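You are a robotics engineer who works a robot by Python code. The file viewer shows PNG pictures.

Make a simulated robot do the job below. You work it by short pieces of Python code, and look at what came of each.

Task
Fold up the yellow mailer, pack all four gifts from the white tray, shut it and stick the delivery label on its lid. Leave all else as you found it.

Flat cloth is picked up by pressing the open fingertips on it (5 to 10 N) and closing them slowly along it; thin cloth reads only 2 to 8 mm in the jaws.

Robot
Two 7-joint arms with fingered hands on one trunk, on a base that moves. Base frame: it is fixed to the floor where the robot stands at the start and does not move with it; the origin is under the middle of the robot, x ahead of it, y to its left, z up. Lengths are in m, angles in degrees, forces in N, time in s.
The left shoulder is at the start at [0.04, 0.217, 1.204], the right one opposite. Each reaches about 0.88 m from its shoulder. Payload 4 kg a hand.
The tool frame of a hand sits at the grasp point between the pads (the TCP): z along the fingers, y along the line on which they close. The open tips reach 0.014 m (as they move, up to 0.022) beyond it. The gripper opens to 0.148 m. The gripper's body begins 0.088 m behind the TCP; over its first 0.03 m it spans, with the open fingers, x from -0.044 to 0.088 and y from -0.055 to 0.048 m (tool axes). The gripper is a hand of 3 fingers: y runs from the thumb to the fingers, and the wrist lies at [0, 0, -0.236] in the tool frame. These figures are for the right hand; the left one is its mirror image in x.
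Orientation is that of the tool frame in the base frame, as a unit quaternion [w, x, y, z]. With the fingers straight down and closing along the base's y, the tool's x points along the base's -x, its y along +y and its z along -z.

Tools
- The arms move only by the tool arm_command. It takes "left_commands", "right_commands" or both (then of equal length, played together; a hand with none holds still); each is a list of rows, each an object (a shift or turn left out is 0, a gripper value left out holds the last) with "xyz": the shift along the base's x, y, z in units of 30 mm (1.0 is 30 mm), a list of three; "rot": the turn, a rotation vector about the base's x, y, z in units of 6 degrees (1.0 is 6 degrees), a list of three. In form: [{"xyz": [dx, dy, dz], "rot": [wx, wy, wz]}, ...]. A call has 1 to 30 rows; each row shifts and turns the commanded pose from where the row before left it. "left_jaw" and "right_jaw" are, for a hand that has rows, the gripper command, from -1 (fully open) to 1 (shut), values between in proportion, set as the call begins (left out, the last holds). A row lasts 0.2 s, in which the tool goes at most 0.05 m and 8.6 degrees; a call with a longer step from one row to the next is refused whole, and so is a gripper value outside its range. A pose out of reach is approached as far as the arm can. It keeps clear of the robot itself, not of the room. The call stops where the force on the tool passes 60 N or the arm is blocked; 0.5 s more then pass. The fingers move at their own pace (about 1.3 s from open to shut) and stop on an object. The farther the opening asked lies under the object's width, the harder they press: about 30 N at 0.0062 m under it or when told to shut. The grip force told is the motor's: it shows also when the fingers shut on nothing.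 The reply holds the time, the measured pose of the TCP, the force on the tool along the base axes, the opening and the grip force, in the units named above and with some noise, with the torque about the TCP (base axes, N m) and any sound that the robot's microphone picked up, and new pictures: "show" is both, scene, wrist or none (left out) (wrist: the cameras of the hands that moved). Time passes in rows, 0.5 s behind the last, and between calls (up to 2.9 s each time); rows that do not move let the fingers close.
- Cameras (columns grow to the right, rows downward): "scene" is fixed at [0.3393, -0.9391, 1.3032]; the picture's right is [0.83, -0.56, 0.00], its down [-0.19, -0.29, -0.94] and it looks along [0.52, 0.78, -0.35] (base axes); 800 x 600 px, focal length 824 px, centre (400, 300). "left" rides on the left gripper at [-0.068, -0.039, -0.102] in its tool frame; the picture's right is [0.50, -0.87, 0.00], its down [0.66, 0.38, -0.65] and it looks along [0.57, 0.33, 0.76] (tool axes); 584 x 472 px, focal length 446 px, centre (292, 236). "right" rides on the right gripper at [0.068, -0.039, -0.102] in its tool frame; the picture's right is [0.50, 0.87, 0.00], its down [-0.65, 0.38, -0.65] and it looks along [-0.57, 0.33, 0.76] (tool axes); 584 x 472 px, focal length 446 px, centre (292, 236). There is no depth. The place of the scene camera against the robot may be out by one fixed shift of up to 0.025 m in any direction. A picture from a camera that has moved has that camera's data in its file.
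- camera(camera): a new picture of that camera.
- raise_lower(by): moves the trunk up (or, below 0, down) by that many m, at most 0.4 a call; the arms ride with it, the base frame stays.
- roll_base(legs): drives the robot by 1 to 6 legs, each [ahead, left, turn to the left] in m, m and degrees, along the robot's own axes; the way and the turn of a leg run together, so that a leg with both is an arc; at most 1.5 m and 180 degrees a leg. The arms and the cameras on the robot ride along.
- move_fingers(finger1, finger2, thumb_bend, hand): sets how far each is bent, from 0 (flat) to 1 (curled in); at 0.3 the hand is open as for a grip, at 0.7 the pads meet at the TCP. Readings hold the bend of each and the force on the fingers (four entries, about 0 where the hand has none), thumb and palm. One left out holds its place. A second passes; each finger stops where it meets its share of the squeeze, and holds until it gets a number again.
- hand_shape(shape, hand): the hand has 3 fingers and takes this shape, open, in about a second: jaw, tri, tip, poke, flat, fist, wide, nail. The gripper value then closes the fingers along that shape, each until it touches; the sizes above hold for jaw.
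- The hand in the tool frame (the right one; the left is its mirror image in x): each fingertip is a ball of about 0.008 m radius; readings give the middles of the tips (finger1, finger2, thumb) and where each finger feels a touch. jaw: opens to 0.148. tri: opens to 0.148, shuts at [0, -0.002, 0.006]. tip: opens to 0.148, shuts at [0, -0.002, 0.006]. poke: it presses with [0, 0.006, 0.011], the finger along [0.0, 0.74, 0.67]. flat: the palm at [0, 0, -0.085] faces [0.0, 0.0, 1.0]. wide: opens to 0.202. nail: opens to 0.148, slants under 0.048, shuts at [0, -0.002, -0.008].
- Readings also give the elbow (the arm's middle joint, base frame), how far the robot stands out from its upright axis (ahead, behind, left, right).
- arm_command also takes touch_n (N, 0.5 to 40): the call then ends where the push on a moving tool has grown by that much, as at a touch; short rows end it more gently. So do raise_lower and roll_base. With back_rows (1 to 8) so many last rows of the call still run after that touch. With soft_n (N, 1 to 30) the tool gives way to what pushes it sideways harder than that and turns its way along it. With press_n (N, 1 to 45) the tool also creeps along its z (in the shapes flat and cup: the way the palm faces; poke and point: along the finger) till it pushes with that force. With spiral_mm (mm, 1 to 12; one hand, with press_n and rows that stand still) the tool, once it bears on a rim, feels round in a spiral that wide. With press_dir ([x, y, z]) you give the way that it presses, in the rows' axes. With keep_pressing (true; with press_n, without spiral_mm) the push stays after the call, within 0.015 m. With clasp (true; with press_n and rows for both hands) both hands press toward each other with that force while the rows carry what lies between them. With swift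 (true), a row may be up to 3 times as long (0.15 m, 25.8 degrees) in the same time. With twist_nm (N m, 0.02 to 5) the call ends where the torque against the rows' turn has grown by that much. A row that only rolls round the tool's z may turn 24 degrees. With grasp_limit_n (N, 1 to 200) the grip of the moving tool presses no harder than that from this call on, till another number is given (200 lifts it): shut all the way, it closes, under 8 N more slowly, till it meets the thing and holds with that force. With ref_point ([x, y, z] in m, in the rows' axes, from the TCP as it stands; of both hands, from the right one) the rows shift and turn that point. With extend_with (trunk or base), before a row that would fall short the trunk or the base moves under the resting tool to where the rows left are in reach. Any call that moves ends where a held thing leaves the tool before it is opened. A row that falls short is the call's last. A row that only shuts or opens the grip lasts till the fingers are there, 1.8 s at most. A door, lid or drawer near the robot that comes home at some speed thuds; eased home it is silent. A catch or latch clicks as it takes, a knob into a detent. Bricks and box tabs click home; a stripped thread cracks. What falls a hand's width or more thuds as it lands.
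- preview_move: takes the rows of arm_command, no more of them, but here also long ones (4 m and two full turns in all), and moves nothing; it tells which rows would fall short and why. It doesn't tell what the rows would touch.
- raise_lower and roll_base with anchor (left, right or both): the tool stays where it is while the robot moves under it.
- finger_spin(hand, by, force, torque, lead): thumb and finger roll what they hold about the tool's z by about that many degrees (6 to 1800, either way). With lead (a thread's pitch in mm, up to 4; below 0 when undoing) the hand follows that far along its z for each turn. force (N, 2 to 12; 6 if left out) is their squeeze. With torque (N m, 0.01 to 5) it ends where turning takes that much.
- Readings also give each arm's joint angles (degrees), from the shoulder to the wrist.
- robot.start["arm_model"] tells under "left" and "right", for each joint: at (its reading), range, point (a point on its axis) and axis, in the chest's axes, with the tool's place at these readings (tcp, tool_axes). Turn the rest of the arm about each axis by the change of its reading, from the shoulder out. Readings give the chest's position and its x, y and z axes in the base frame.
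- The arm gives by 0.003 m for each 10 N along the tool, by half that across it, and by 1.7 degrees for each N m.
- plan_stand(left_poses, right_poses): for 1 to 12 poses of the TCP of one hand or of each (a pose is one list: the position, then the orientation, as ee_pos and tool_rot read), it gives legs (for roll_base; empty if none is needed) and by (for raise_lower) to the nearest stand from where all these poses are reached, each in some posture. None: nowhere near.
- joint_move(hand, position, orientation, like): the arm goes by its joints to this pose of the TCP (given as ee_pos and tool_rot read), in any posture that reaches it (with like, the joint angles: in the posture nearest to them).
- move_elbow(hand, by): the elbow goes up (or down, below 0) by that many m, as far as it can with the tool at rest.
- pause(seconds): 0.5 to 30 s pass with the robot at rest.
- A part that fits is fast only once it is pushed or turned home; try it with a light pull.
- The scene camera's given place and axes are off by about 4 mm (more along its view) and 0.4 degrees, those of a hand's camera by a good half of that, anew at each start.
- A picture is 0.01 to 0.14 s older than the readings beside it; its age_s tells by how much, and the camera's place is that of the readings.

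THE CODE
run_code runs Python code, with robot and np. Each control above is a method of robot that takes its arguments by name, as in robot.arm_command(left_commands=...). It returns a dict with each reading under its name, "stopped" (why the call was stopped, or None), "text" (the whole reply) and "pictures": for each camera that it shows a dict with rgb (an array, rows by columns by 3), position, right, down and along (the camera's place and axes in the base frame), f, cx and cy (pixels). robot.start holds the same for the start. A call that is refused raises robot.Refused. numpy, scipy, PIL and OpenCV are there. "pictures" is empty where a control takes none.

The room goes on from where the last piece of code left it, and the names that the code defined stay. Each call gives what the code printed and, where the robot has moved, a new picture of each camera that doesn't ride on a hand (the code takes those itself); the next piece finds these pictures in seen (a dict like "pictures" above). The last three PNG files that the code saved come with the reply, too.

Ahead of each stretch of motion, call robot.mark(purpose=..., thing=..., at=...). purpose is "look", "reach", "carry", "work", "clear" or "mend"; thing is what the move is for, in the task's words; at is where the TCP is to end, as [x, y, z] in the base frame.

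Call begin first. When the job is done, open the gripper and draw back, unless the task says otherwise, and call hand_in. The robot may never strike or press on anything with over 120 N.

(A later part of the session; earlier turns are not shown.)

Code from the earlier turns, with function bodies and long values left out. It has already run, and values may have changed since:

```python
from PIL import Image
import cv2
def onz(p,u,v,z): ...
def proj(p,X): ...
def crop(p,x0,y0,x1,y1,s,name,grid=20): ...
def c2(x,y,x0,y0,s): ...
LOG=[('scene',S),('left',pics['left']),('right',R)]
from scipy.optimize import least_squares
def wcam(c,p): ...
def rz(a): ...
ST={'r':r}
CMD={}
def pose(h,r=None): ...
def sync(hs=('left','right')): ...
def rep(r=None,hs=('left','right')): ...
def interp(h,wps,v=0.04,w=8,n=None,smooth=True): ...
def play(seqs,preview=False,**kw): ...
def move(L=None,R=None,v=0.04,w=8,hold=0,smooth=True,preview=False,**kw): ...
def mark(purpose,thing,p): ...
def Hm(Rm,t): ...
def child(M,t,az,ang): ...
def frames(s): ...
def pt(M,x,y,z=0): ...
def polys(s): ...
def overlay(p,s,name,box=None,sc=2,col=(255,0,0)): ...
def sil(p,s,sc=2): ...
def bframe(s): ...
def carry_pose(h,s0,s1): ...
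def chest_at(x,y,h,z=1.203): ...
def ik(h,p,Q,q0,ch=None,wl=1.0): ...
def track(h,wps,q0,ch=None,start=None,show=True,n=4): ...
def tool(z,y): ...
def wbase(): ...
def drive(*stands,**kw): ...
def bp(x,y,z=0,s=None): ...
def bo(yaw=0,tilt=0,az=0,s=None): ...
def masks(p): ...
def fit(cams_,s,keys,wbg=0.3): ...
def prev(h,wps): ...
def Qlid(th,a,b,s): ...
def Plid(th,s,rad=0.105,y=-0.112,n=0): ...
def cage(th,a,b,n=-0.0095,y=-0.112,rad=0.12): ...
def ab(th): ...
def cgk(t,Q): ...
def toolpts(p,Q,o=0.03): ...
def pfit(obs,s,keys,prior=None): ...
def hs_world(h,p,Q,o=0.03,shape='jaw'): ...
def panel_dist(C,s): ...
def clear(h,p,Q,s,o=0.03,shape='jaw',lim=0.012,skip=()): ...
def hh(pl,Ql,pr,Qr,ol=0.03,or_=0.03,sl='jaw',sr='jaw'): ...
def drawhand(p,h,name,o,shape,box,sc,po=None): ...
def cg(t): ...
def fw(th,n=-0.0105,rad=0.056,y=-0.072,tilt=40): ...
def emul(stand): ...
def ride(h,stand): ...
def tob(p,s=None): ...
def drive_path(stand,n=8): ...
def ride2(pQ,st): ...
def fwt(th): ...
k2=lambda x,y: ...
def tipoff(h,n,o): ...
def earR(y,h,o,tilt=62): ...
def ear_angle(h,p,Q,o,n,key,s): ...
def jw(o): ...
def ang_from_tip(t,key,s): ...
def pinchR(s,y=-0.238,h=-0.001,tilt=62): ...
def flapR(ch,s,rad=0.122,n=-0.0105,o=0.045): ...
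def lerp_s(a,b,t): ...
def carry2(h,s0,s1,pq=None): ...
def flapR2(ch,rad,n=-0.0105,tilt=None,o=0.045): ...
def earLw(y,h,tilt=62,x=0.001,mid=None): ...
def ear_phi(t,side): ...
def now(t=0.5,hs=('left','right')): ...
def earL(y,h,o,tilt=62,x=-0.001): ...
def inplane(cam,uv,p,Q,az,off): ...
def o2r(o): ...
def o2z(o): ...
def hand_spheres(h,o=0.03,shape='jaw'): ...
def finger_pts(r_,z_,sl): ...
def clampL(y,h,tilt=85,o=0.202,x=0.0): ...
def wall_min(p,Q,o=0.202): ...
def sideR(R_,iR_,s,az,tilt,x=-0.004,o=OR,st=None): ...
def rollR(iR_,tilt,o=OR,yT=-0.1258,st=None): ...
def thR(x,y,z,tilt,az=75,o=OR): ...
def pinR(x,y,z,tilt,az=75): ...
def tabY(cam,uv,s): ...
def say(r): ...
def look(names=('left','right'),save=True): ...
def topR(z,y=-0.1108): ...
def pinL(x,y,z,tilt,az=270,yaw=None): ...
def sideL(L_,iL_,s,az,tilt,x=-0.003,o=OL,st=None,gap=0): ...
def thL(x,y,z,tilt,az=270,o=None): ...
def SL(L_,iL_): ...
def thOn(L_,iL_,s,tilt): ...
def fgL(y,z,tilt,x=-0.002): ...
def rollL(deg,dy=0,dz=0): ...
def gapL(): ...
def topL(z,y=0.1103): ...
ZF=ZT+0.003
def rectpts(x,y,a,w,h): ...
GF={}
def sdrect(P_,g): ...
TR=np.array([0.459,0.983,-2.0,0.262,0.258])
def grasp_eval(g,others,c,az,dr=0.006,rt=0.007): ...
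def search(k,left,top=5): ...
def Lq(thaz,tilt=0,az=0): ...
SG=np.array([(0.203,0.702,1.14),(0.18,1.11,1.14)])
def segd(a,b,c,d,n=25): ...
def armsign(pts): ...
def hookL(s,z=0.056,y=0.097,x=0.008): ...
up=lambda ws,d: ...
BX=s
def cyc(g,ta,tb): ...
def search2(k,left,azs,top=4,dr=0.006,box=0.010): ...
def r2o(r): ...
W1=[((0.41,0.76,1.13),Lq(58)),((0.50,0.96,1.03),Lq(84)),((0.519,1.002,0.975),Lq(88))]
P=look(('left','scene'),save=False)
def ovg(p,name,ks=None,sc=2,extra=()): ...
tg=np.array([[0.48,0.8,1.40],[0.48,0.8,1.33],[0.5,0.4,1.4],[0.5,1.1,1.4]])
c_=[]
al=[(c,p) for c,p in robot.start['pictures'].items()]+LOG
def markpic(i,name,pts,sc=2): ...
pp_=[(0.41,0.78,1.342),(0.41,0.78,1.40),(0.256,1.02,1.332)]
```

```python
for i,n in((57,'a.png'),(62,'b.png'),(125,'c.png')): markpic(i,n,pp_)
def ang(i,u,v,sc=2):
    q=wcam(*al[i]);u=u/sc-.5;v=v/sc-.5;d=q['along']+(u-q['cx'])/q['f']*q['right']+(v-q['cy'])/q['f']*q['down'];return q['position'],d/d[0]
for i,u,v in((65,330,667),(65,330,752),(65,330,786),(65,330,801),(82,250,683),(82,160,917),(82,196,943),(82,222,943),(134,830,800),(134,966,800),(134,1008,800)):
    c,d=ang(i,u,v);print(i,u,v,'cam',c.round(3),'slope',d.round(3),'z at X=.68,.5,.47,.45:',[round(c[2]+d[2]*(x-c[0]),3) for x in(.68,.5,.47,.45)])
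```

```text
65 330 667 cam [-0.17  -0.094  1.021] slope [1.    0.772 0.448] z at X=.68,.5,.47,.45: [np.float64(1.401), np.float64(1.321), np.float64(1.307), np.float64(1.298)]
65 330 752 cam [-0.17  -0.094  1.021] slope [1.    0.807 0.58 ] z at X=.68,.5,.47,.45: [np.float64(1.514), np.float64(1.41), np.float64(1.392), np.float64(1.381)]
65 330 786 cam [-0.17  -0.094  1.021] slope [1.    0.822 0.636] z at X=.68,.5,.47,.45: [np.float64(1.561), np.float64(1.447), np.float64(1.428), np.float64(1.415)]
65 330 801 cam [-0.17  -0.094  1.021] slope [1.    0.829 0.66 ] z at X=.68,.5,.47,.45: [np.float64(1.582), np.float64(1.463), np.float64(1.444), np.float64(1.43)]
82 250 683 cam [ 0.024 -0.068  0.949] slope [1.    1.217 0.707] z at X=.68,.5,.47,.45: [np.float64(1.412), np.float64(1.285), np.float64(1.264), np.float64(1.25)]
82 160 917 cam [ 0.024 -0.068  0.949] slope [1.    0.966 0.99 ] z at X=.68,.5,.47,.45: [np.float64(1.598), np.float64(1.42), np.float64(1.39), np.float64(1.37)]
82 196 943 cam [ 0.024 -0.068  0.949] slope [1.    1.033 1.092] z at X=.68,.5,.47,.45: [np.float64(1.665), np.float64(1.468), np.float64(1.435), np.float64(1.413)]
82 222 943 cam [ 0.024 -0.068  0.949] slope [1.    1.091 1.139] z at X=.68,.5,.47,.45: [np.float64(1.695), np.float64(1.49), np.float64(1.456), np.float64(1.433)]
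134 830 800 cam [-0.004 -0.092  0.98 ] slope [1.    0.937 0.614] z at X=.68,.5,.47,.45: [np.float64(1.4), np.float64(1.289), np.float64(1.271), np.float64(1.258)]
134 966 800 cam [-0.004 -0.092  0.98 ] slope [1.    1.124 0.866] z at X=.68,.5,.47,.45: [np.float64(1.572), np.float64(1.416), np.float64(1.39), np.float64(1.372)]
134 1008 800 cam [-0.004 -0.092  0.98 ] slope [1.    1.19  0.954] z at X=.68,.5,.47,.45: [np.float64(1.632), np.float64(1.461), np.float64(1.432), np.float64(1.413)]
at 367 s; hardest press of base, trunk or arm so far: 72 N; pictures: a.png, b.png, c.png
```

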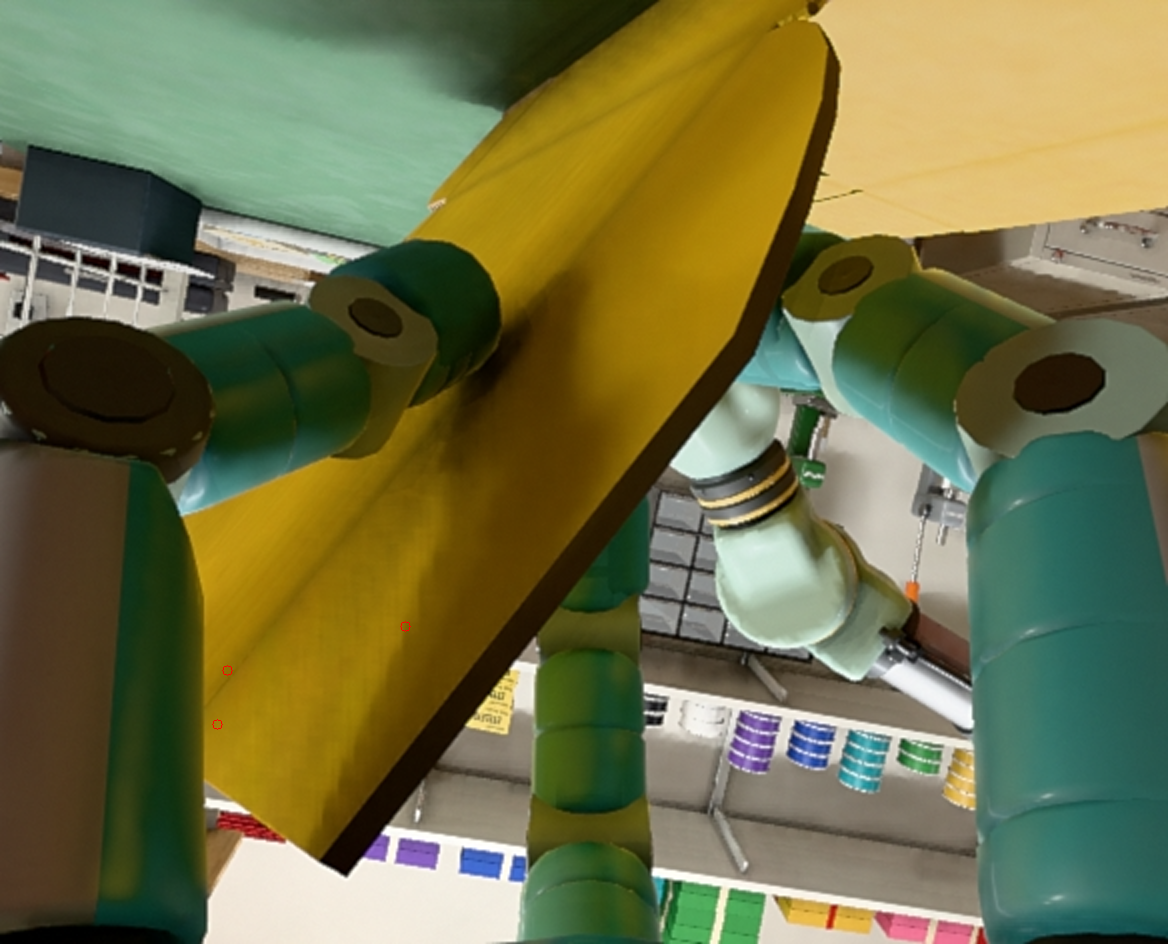

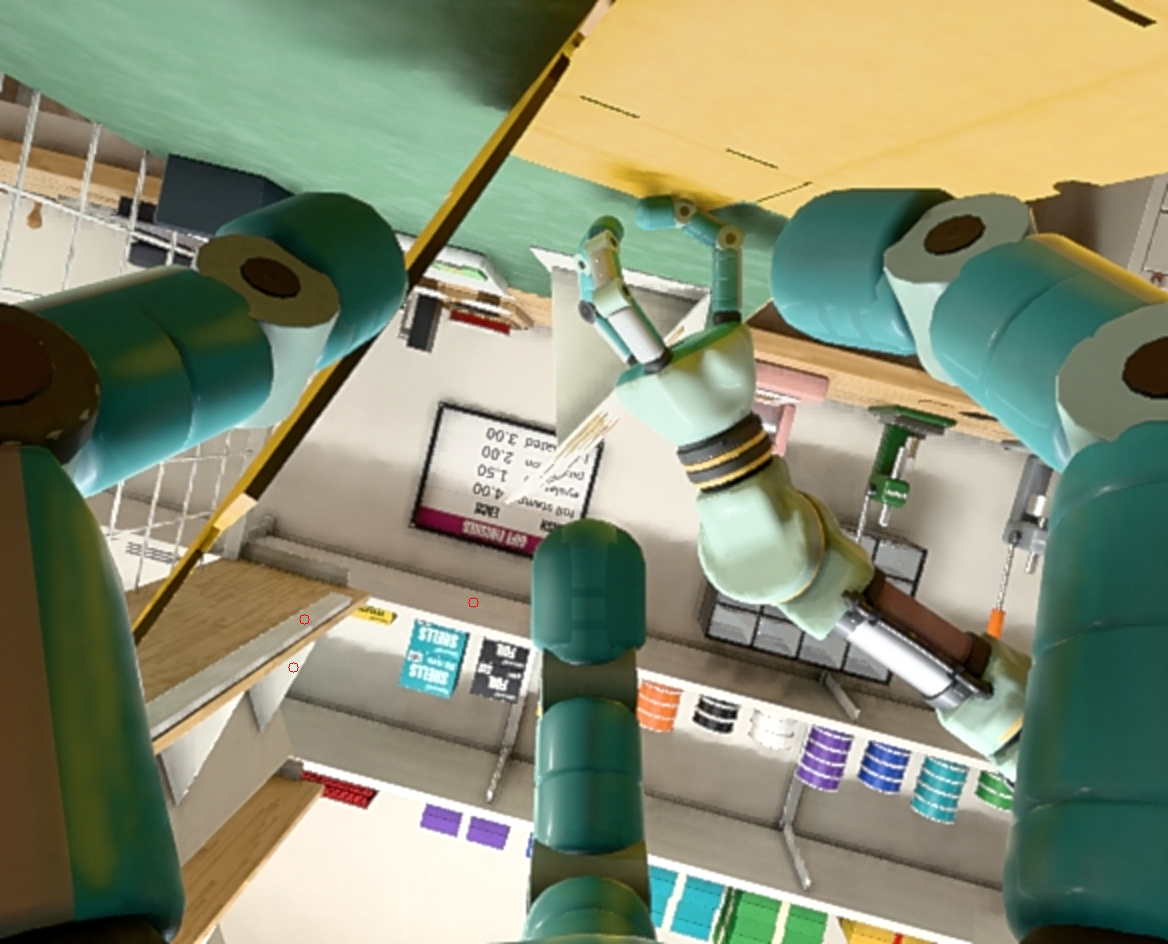

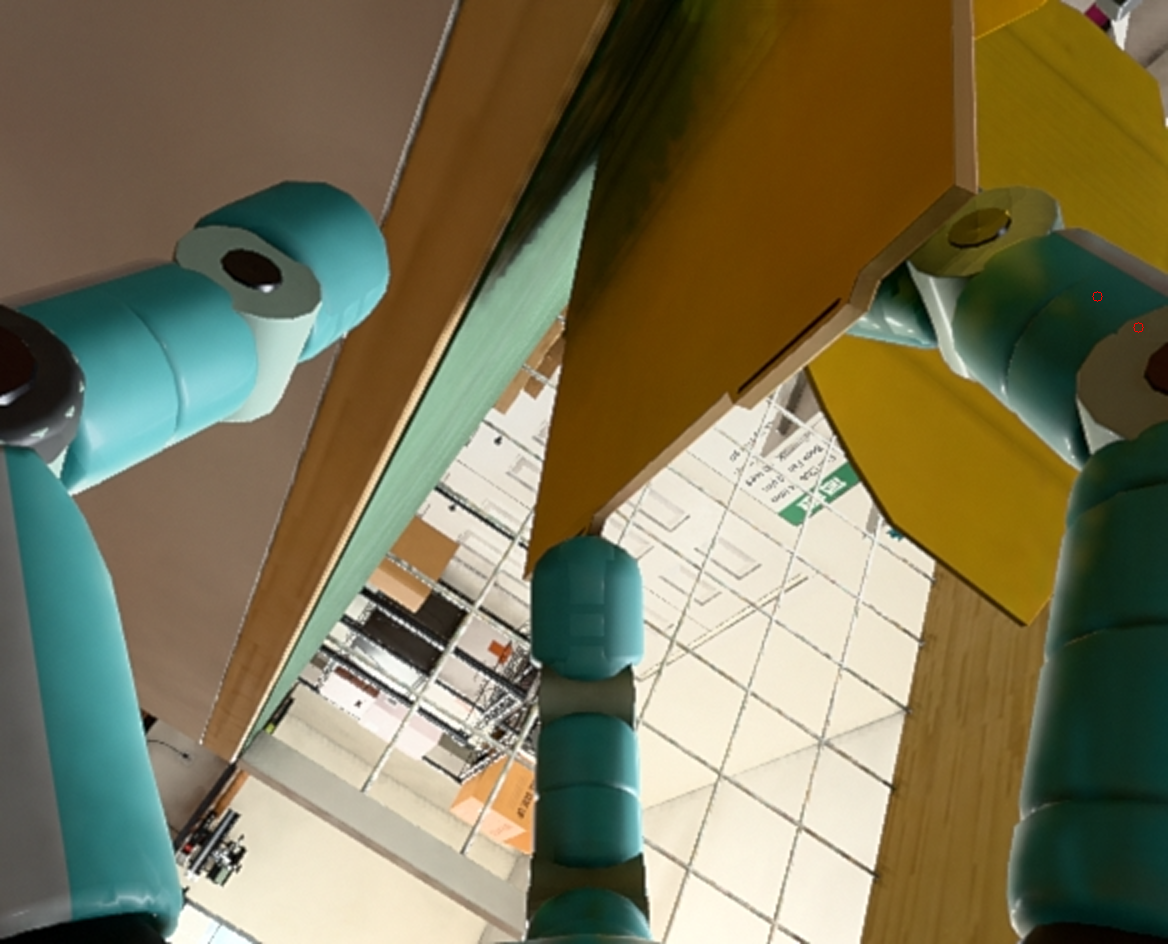

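```python
def boxd(C,lo,hi): return np.linalg.norm(np.maximum(np.maximum(np.array(lo)-C,C-np.array(hi)),0),axis=-1)
u_=np.linspace(0,1,22)[:,None,None];v_=np.linspace(0,1,30)[None,:,None]
top_=SG[0]+(SG[1]-SG[0])*v_;bot_=np.array([0.075,0.70,0.88])+np.array([-0.023,0.41,0])*v_
SIGN=np.r_[(bot_+(top_-bot_)*u_).reshape(-1,3),np.linspace([0.25,0.76,0.88],[0.17,0.76,1.08],12),np.linspace([0.24,1.06,0.88],[0.155,1.06,1.08],12)]
def envd(h,p,Q,o,s=None,shape='jaw'):
    C,R_,N=hs_world(h,p,Q,o,shape);R_=R_.copy();R_[np.array(N)=='wrist']=0.07
    d={'shelf':boxd(C,[0.44,-0.02,1.383],[0.70,1.2,1.9])-R_,'printer':boxd(C,[0.45,0.69,0.88],[0.62,0.835,0.957])-R_,'grid':0.665-C[:,0]-R_,
       'sign':np.linalg.norm(C[:,None]-SIGN[None],axis=2).min(1)-R_,'box':np.min([x for k,x in panel_dist(C,s or BX).items() if k!='base'],0)-R_}
    return {k:(x.min(),N[x.argmin()]) for k,x in d.items()}
def pathcheck(h,wps,o,s=None,start=None,lim=0.04):
    old=CMD[h]
    if start: CMD[h]=start
    seq=interp(h,wps,0.02,8);CMD[h]=old;w={}
    for p,Q in seq:
        for k,(d,n) in envd(h,p,Q,o,s).items():
            if d<w.get(k,(9,))[0]: w[k]=(d,n,p.round(2))
    print(h,' | '.join(f'{k} {d*1000:.0f} {n} {p}' for k,(d,n,p) in w.items() if d<lim) or 'clear')
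print(envd('left',*pose('left'),0.113))
sync()
W1=[((0.385,0.80,1.06),Lq(63)),((0.43,0.88,1.02),Lq(75)),((0.505,0.98,0.99),Lq(86)),((0.519,1.002,0.972),Lq(88))]
pathcheck('left',W1,0.113,lim=0.1);prev('left',W1);track('left',W1,ST['r']['left_joint angles']);
```

```text
{'shelf': (np.float64(-0.020237990485714813), 'wrist'), 'printer': (np.float64(0.13509867782080726), 'f2tip'), 'grid': (np.float64(0.18376455882108994), 'wrist'), 'sign': (np.float64(0.13225166641222966), 'f11'), 'box': (np.float64(0.26586386426366176), 'f11')}
left shelf -11 wrist [0.41 0.79 1.1 ] | printer 47 f2tip [0.44 0.89 1.02] | grid 76 wrist [0.52 1.   0.97]
every row is in reach
left fingertips at the last pose, as now bent (base frame): [[0.641, -0.424, 0.967], [0.534, -0.393, 0.968], [0.56, -0.501, 0.968]]
l [0.385 0.8   1.06 ] err 0.0 q [ 106.   92. -109.   97. -124.  105.   97.] elb [0.25 1.04 1.31] wr [0.38 0.8  1.3 ]
l [0.43 0.88 1.02] err 0.0 q [  94.   97. -105.   85. -118.   94.   98.] elb [0.23 1.07 1.31] wr [0.43 0.88 1.26]
l [0.505 0.98  0.99 ] err 0.0 q [  82.   92. -105.   54. -100.   85.   83.] elb [0.25 1.05 1.31] wr [0.5  0.98 1.23]
l [0.519 1.002 0.972] err 0.0 q [  70.   88. -102.   42.  -89.   81.   77.] elb [0.26 1.03 1.3 ] wr [0.52 1.   1.21]
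at 367 s; hardest press of base, trunk or arm so far: 72 N; pictures: scene
```

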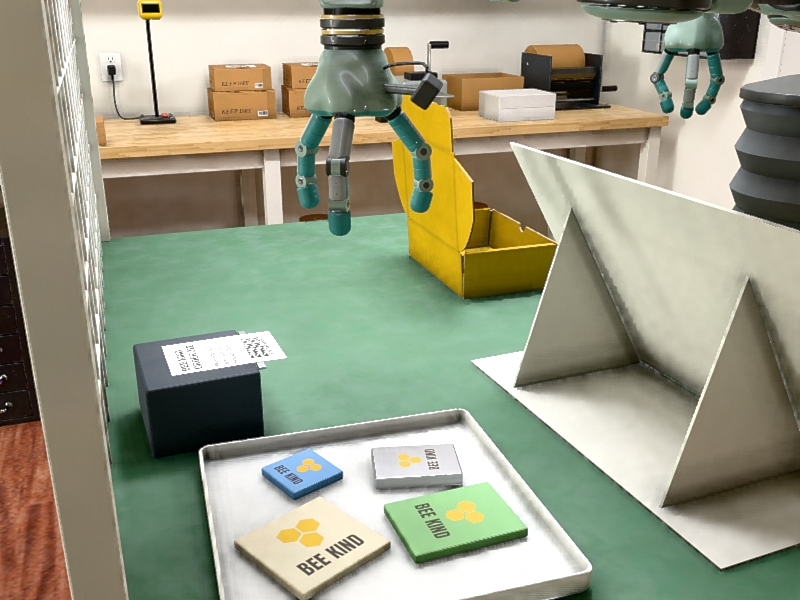

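```python
W1=[((0.392,0.785,1.08),Lq(61))]+W1
mark('reach','cream gift',(0.519,1.002,0.897))
r=move(L=W1,v=0.03,w=7);rep(hs=('left',))
P=look(('left','scene'),save=False);ovg(P['left'],'c.png')
```

```text
L p [0.5174 0.9983 0.9709] z [ 0.  0. -1.] y [-0.04 -1.   -0.  ] F [ 0.3 -0.8 -0.9] M [-0.02 -0.    0.01] open 0.1127 grip 0.0 wide [0.39, 0.4, 0.4] ff [0.0, 0.0, 0.0, 0.1, 0.1, 0.0]
   tips [[0.4604, 0.9685, 0.9645], [0.572, 0.9648, 0.9644], [0.5193, 1.0631, 0.9644]] elbow [0.251 1.031 1.303] q [105.8, 88.9, -138.1, 44.6, -88.6, 80.3, 77.9]
t | 370.3 | chest | [-0.294  0.821  1.316] | left joints allow a turn about the tool's z of: [250.0, -90.0] | hardest press of base, trunk or arm so far: 72 N
at 370 s; hardest press of base, trunk or arm so far: 72 N; pictures: scene, c.png
```

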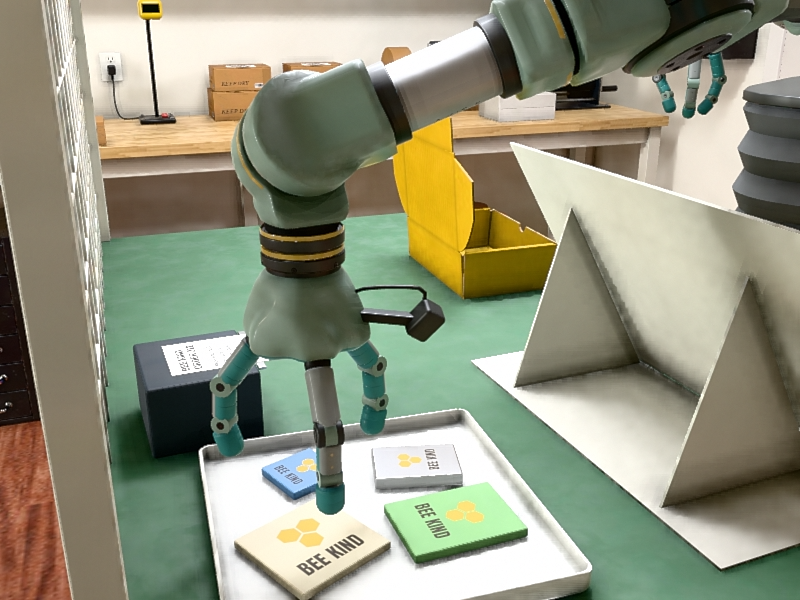

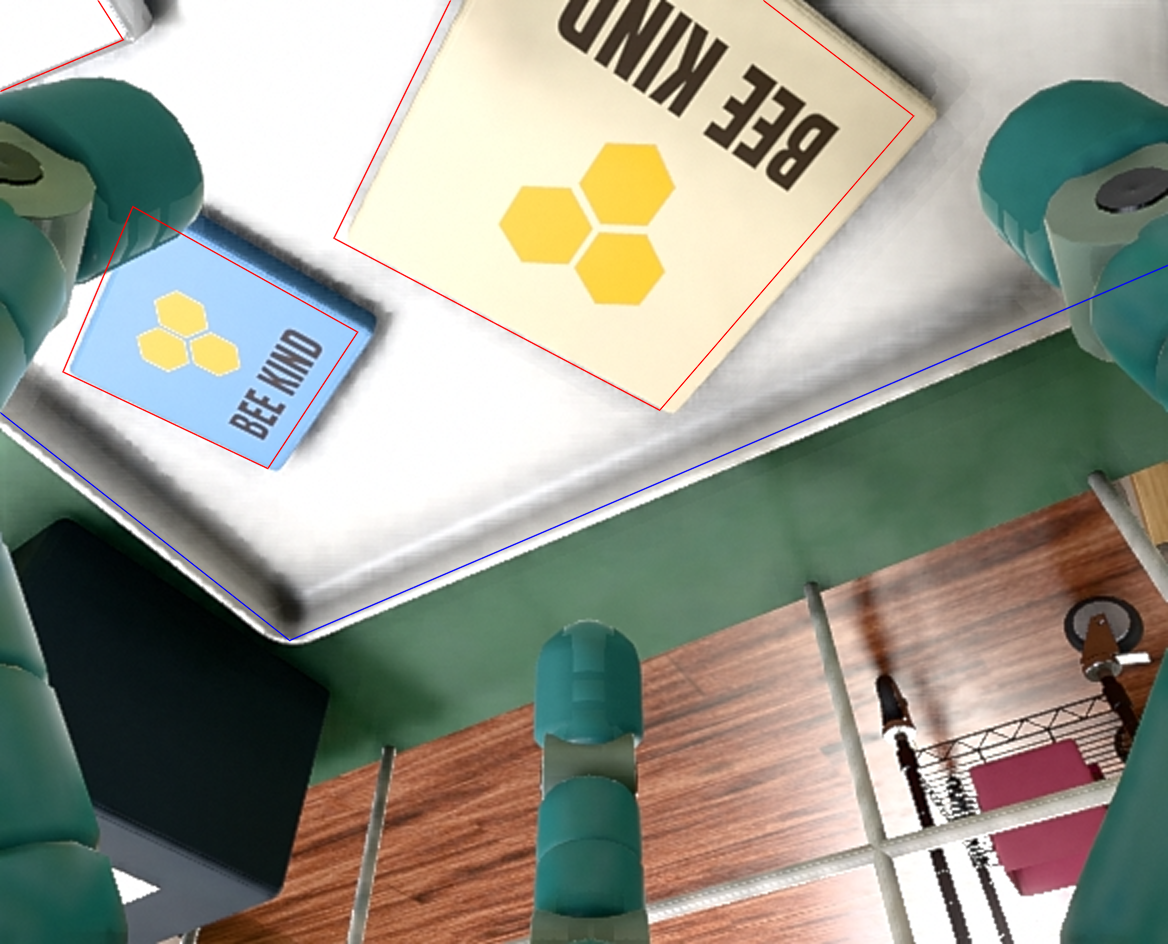

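```python
l=P['left']
g=np.clip((l['rgb']/255.)**2.2*255,0,255).astype(np.uint8);crop(g,0,0,500,260,2.5,'a.png',20)
ob=[('cream',(347,237)),('cream',(675,414)),('cream',(931,116)),('blue',(72,371)),('blue',(277,472)),('blue',(372,332)),('grey',(132,41))]
O_=[]
for k,u in ob:
    u=np.array(c2(*u,0,0,2));q=np.c_[rectpts(*GF[k][:5]),np.full(4,ZF+GF[k][5])];i=np.linalg.norm(proj(l,q)-u,axis=1).argmin();O_.append((q[i],u));print(k,q[i].round(4),(onz(l,*u,q[i][2])-q[i]).round(4))
o=least_squares(lambda x:np.concatenate([proj(l,q+x)-u for q,u in O_]),[0,0,0],x_scale=0.01);print(o.x.round(4),o.fun.round(1))
for u in[(400,590),(700,462),(1000,335),(100,488),(250,608)]: print('rim in',onz(l,*c2(*u,0,0,2),0.901).round(4))
for u in[(330,578),(660,432),(60,380),(280,575)]: print('foot',onz(l,*c2(*u,0,0,2),ZF).round(4))
```

```text
cream [0.4972 0.9455 0.8893] [0.0013 0.0027 0.    ]
cream [0.5777 0.9833 0.8893] [0.0032 0.0028 0.    ]
cream [0.5402 1.0631 0.8893] [0.0019 0.003  0.    ]
blue [0.4877 0.8659 0.8907] [0.001  0.0021 0.    ]
blue [0.5372 0.8854 0.8907] [0.0022 0.0012 0.    ]
blue [0.5178 0.9345 0.8907] [0.0018 0.0029 0.    ]
grey [0.4452 0.9423 0.894 ] [0.001  0.0012 0.    ]
[0.0011 0.003  0.0017] [-0.5  1.  -1.2 -0.9  0.7 -0.2 -0.1  1.3  0.2 -0.6 -1.4  0.8  1.7 -1.2]
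rim in [0.5858 0.8926 0.901 ]
rim in [0.5893 0.9876 0.901 ]
rim in [0.5923 1.0622 0.901 ]
rim in [0.5138 0.8529 0.901 ]
rim in [0.5682 0.8505 0.901 ]
foot [0.584  0.8621 0.8827]
foot [0.5887 0.9778 0.8827]
foot [0.4905 0.8555 0.8827]
foot [0.5746 0.8499 0.8827]
at 370 s; hardest press of base, trunk or arm so far: 72 N; pictures: a.png
```

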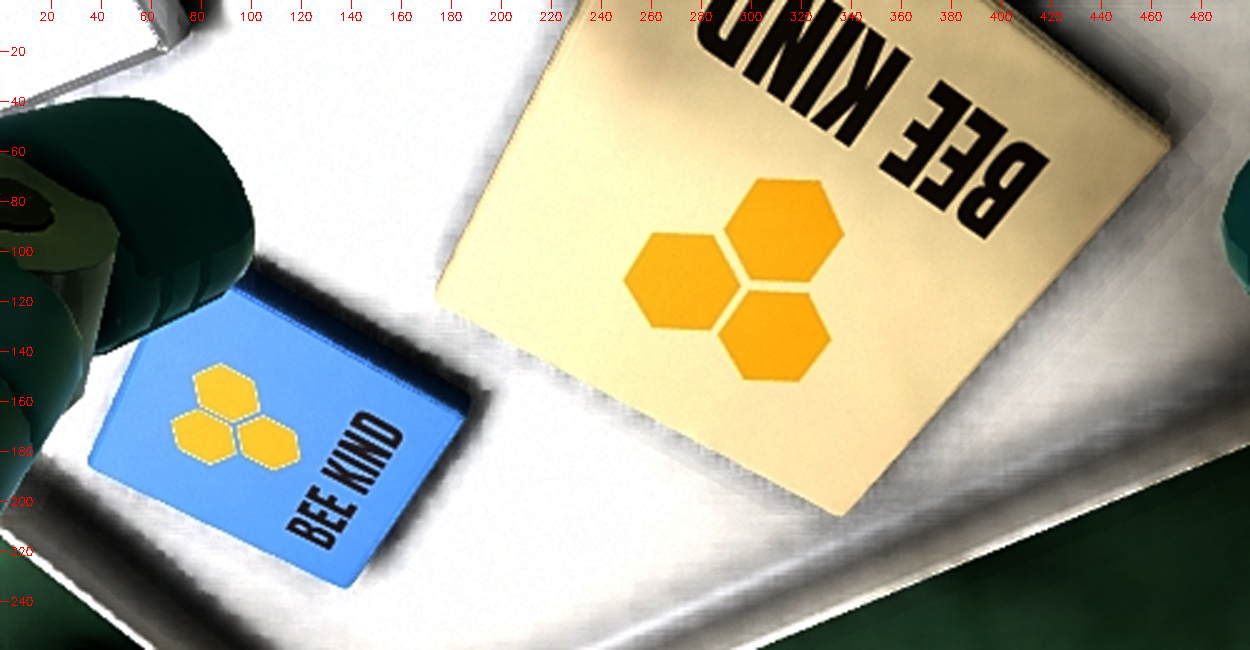

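```python
for k in GF: GF[k][:2]+=[0.0017,0.0025]
TR[0]=0.458
sync(('left',))
c=GF['cream'][:2]+[-0.002,-0.003];print(c,grasp_eval(GF['cream'],[GF[j] for j in GF if j!='cream'],c,89))
Qg=Lq(89);prev('left',[(np.r_[c,0.912],Qg),(np.r_[c,0.894],Qg)])
r=move(L=[(np.r_[c,0.95],Qg),(np.r_[c,0.911],Qg)],v=0.022,w=7);rep(hs=('left',))
P=look(('left','scene'),save=False);ovg(P['left'],'c.png');crop(P['scene'],190,400,480,600,4,'a.png',20)
```

```text
[0.5184 1.0038] {'r': array([0.0585, 0.048 , 0.059 ]), 'dev': array([26.,  4., 34.]), 'corner': np.float64(0.0147), 'clear': np.float64(0.002), 'r0': np.float64(0.06499999999999996)}
every row is in reach
left fingertips at the last pose, as now bent (base frame): [[0.639, -0.428, 0.891], [0.53, -0.399, 0.891], [0.559, -0.507, 0.89]]
L p [0.5189 1.0052 0.9137] z [ 0.  0. -1.] y [-0.02 -1.   -0.  ] F [-0.6  0.7 -0.5] M [-0.06  0.02  0.01] open 0.1127 grip 0.2 wide [0.39, 0.4, 0.4] ff [0.0, 0.1, 0.1, 0.0, 0.0, 0.0]
   tips [[0.4624, 0.9743, 0.9074], [0.574, 0.9726, 0.9072], [0.5195, 1.0699, 0.907]] elbow [0.261 0.994 1.27 ] q [69.4, 80.2, -127.1, 32.4, -57.8, 70.2, 70.2]
t | 371.6 | chest | [-0.293  0.821  1.317] | left joints allow a turn about the tool's z of: [240.0, -100.0] | hardest press of base, trunk or arm so far: 72 N
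at 372 s; hardest press of base, trunk or arm so far: 72 N; pictures: scene, c.png, a.png
```

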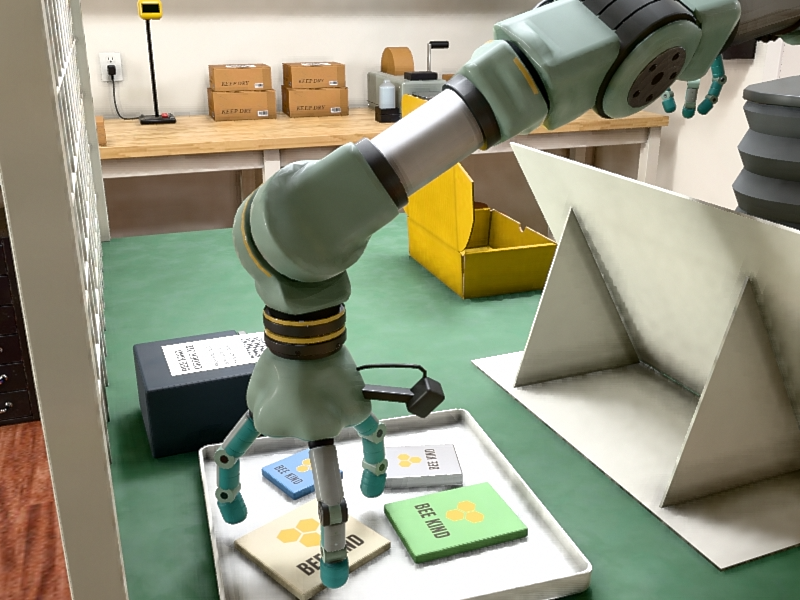

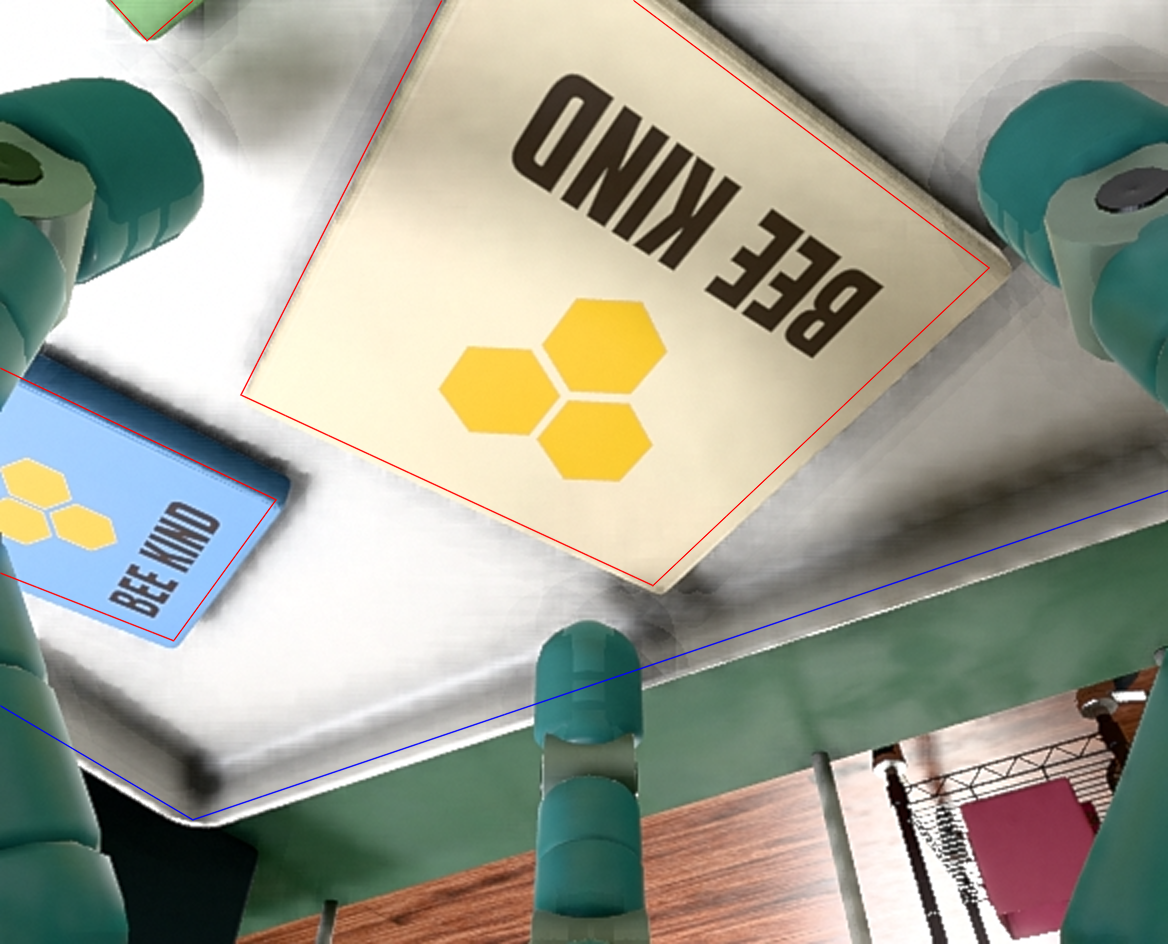

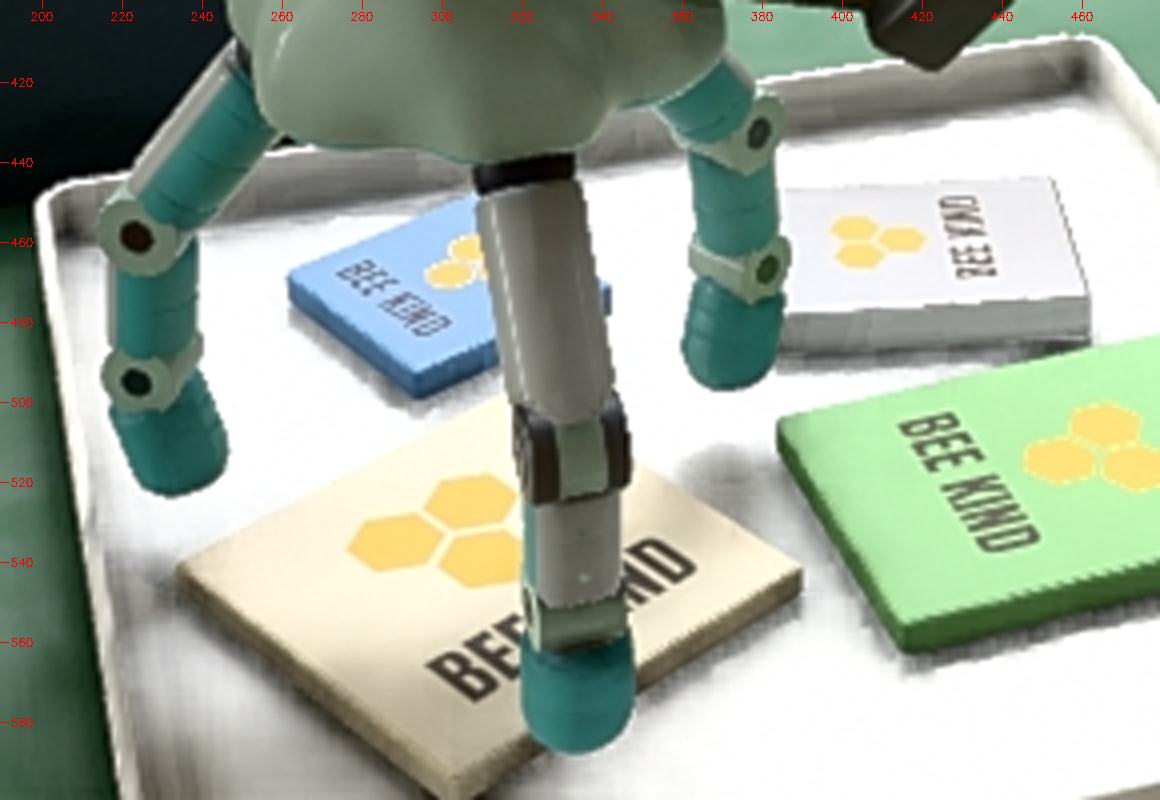

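```python
c2_=c+[0.0002,-0.0022]
r=play({'left':[(np.r_[c2_,0.907],Qg)]+[(np.r_[c2_,z],Qg) for z in np.arange(0.904,0.890,-0.002)]},touch_n=2.0);rep(hs=('left',));print(r['stopped'])
P=look(('left','scene'),save=False);ovg(P['left'],'c.png');crop(P['scene'],190,400,480,600,4,'a.png',20)
```

```text
L p [0.5185 1.0036 0.899 ] z [ 0.  0. -1.] y [-0.02 -1.   -0.  ] F [-0.1  0.4  0.9] M [-0.03 -0.04  0.01] open 0.1127 grip 0.0 wide [0.39, 0.4, 0.4] ff [0.2, 0.7, 0.0, 0.0, 0.1, 0.0]
   tips [[0.4621, 0.9727, 0.8928], [0.5737, 0.971, 0.8926], [0.5192, 1.0683, 0.8922]] elbow [0.262 0.98  1.256] q [62.9, 77.7, -125.6, 28.4, -51.8, 69.9, 67.6]
t | 373.7 | chest | [-0.293  0.821  1.317] | left_touch: [-, [0.0594, 0.0343, 0.0155], -] | left joints allow a turn about the tool's z of: [240.0, -110.0] | hardest press of base, trunk or arm so far: 72 N | stopped in row 8 (left hand): the force on the tool changed by as much as was asked; the commanded pose now lies on the row's line, as far along as the tool got
stopped in row 8 (left hand): the force on the tool changed by as much as was asked; the commanded pose now lies on the row's line, as far along as the tool got
at 374 s; hardest press of base, trunk or arm so far: 72 N; pictures: scene, c.png, a.png
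```

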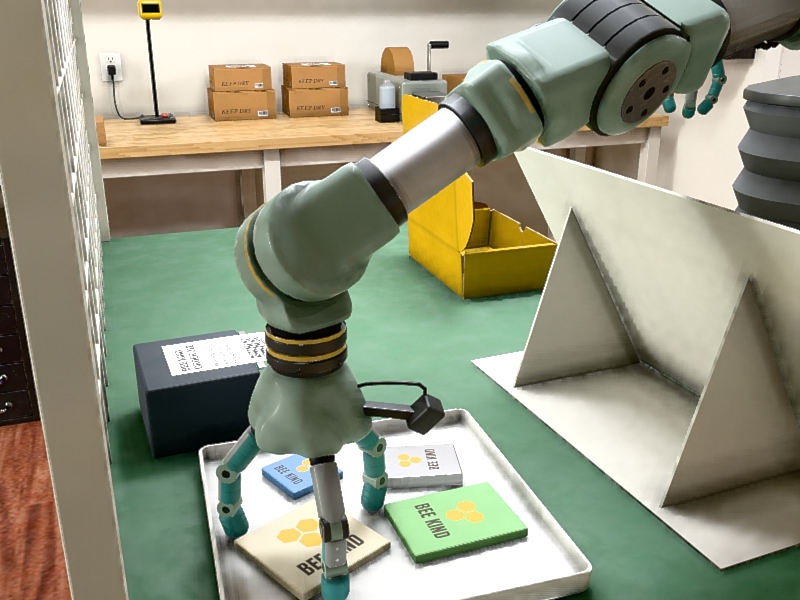

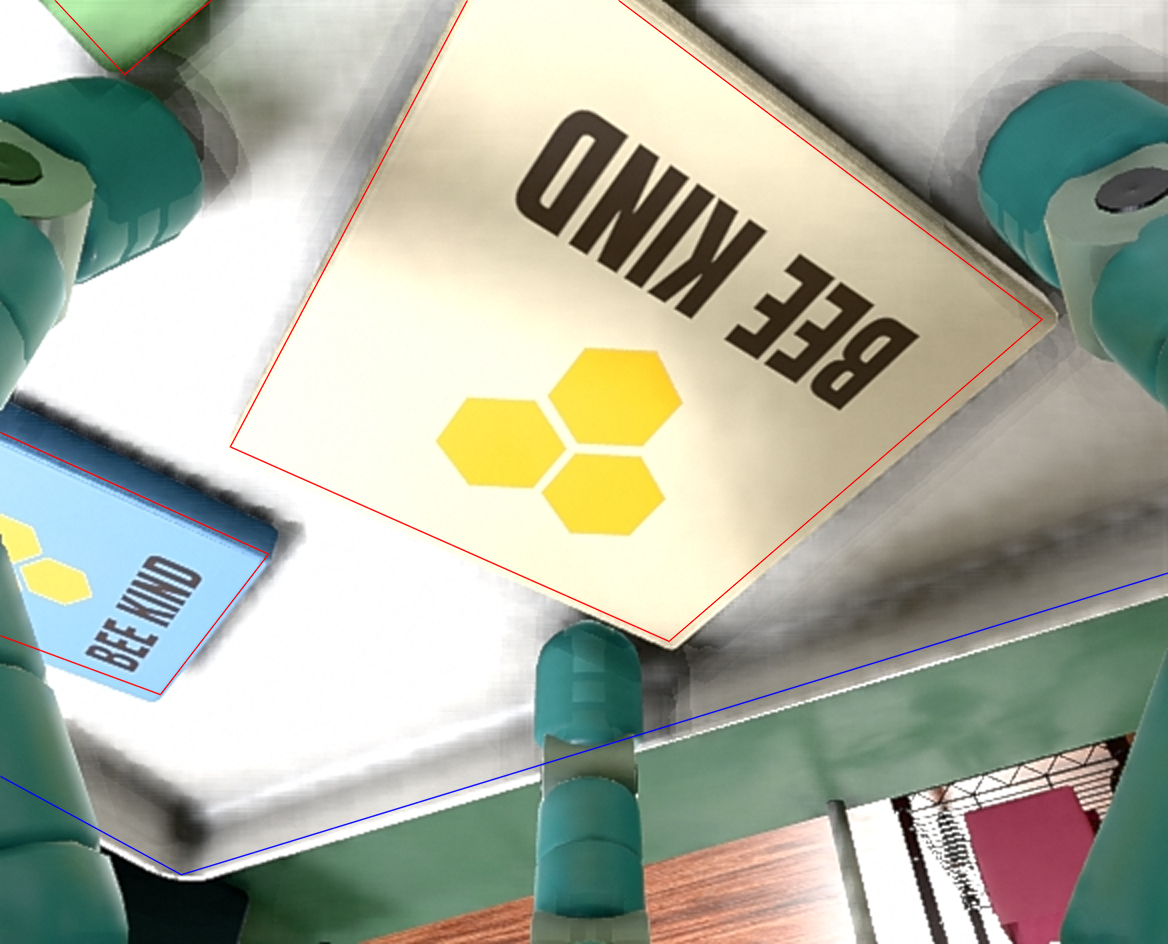

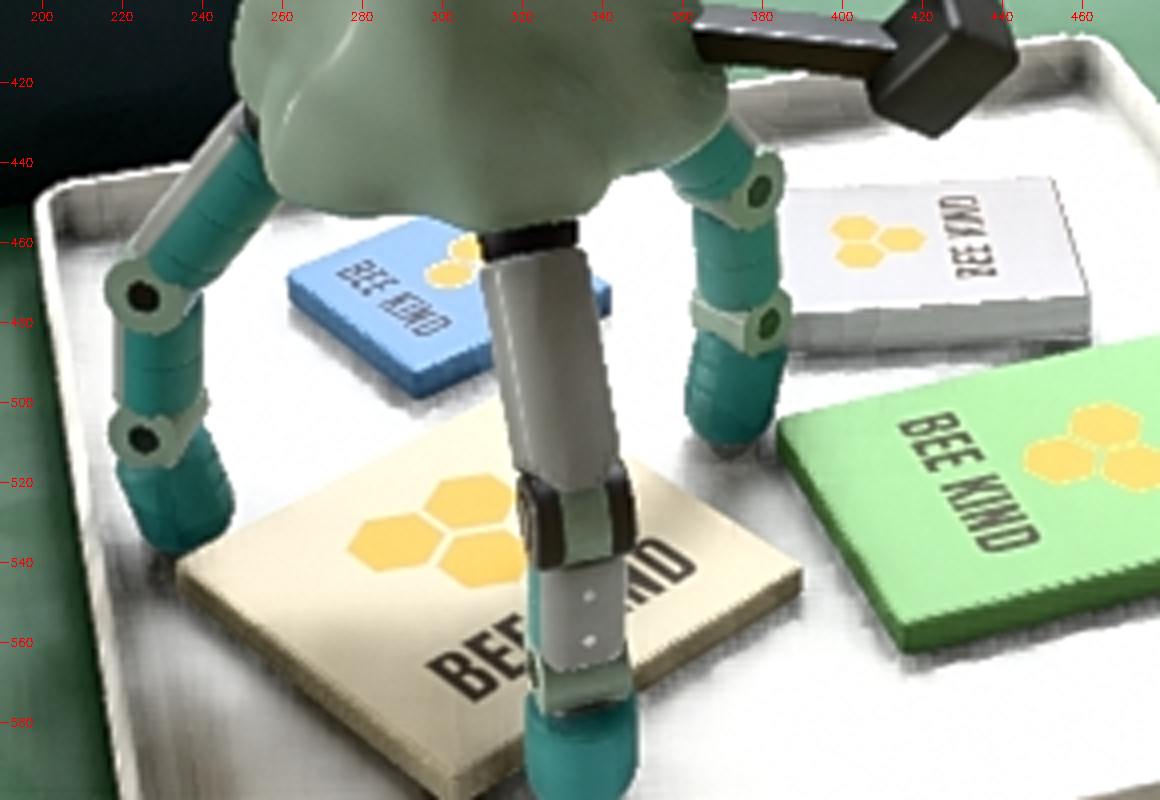

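```python
mark('work','cream gift',pose('left')[0])
p0,Q0=CMD['left']
r=play({'left':[(p0,Q0)]*3},left_jaw=1,grasp_limit_n=10);rep(hs=('left',));print(r['left_fingertips'])
P=look(('left','scene'),save=False);ovg(P['left'],'c.png');crop(P['scene'],190,400,480,600,4,'a.png',20)
```

```text
L p [0.5182 1.0035 0.8992] z [ 0.  0. -1.] y [-0.02 -1.    0.  ] F [-0.4 -0.4  1.4] M [-0.03  0.04 -0.01] open 0.0988 grip 0.1 wide [0.48, 0.41, 0.41] ff [1.0, 0.1, 0.1, 0.1, 0.0, 0.0]
   tips [[0.4748, 0.9806, 0.8931], [0.5706, 0.9719, 0.893], [0.5194, 1.0663, 0.8937]] elbow [0.262 0.98  1.256] q [62.9, 77.6, -125.6, 28.3, -51.8, 70.2, 67.6]
t | 375.4 | chest | [-0.293  0.82   1.317] | left_mean force: [0.06, 0.11, 1.1] | left_touch: [[-0.0409, 0.0239, 0.0144], -, -] | right_mean force: [0.14, 0.18, 0.17] | left joints allow a turn about the tool's z of: [240.0, -110.0] | hardest press of base, trunk or arm so far: 72 N
[[-0.0429, 0.0237, 0.0061], [0.053, 0.0306, 0.0062], [0.0001, -0.0628, 0.0055]]
at 376 s; hardest press of base, trunk or arm so far: 72 N; pictures: scene, c.png, a.png
```

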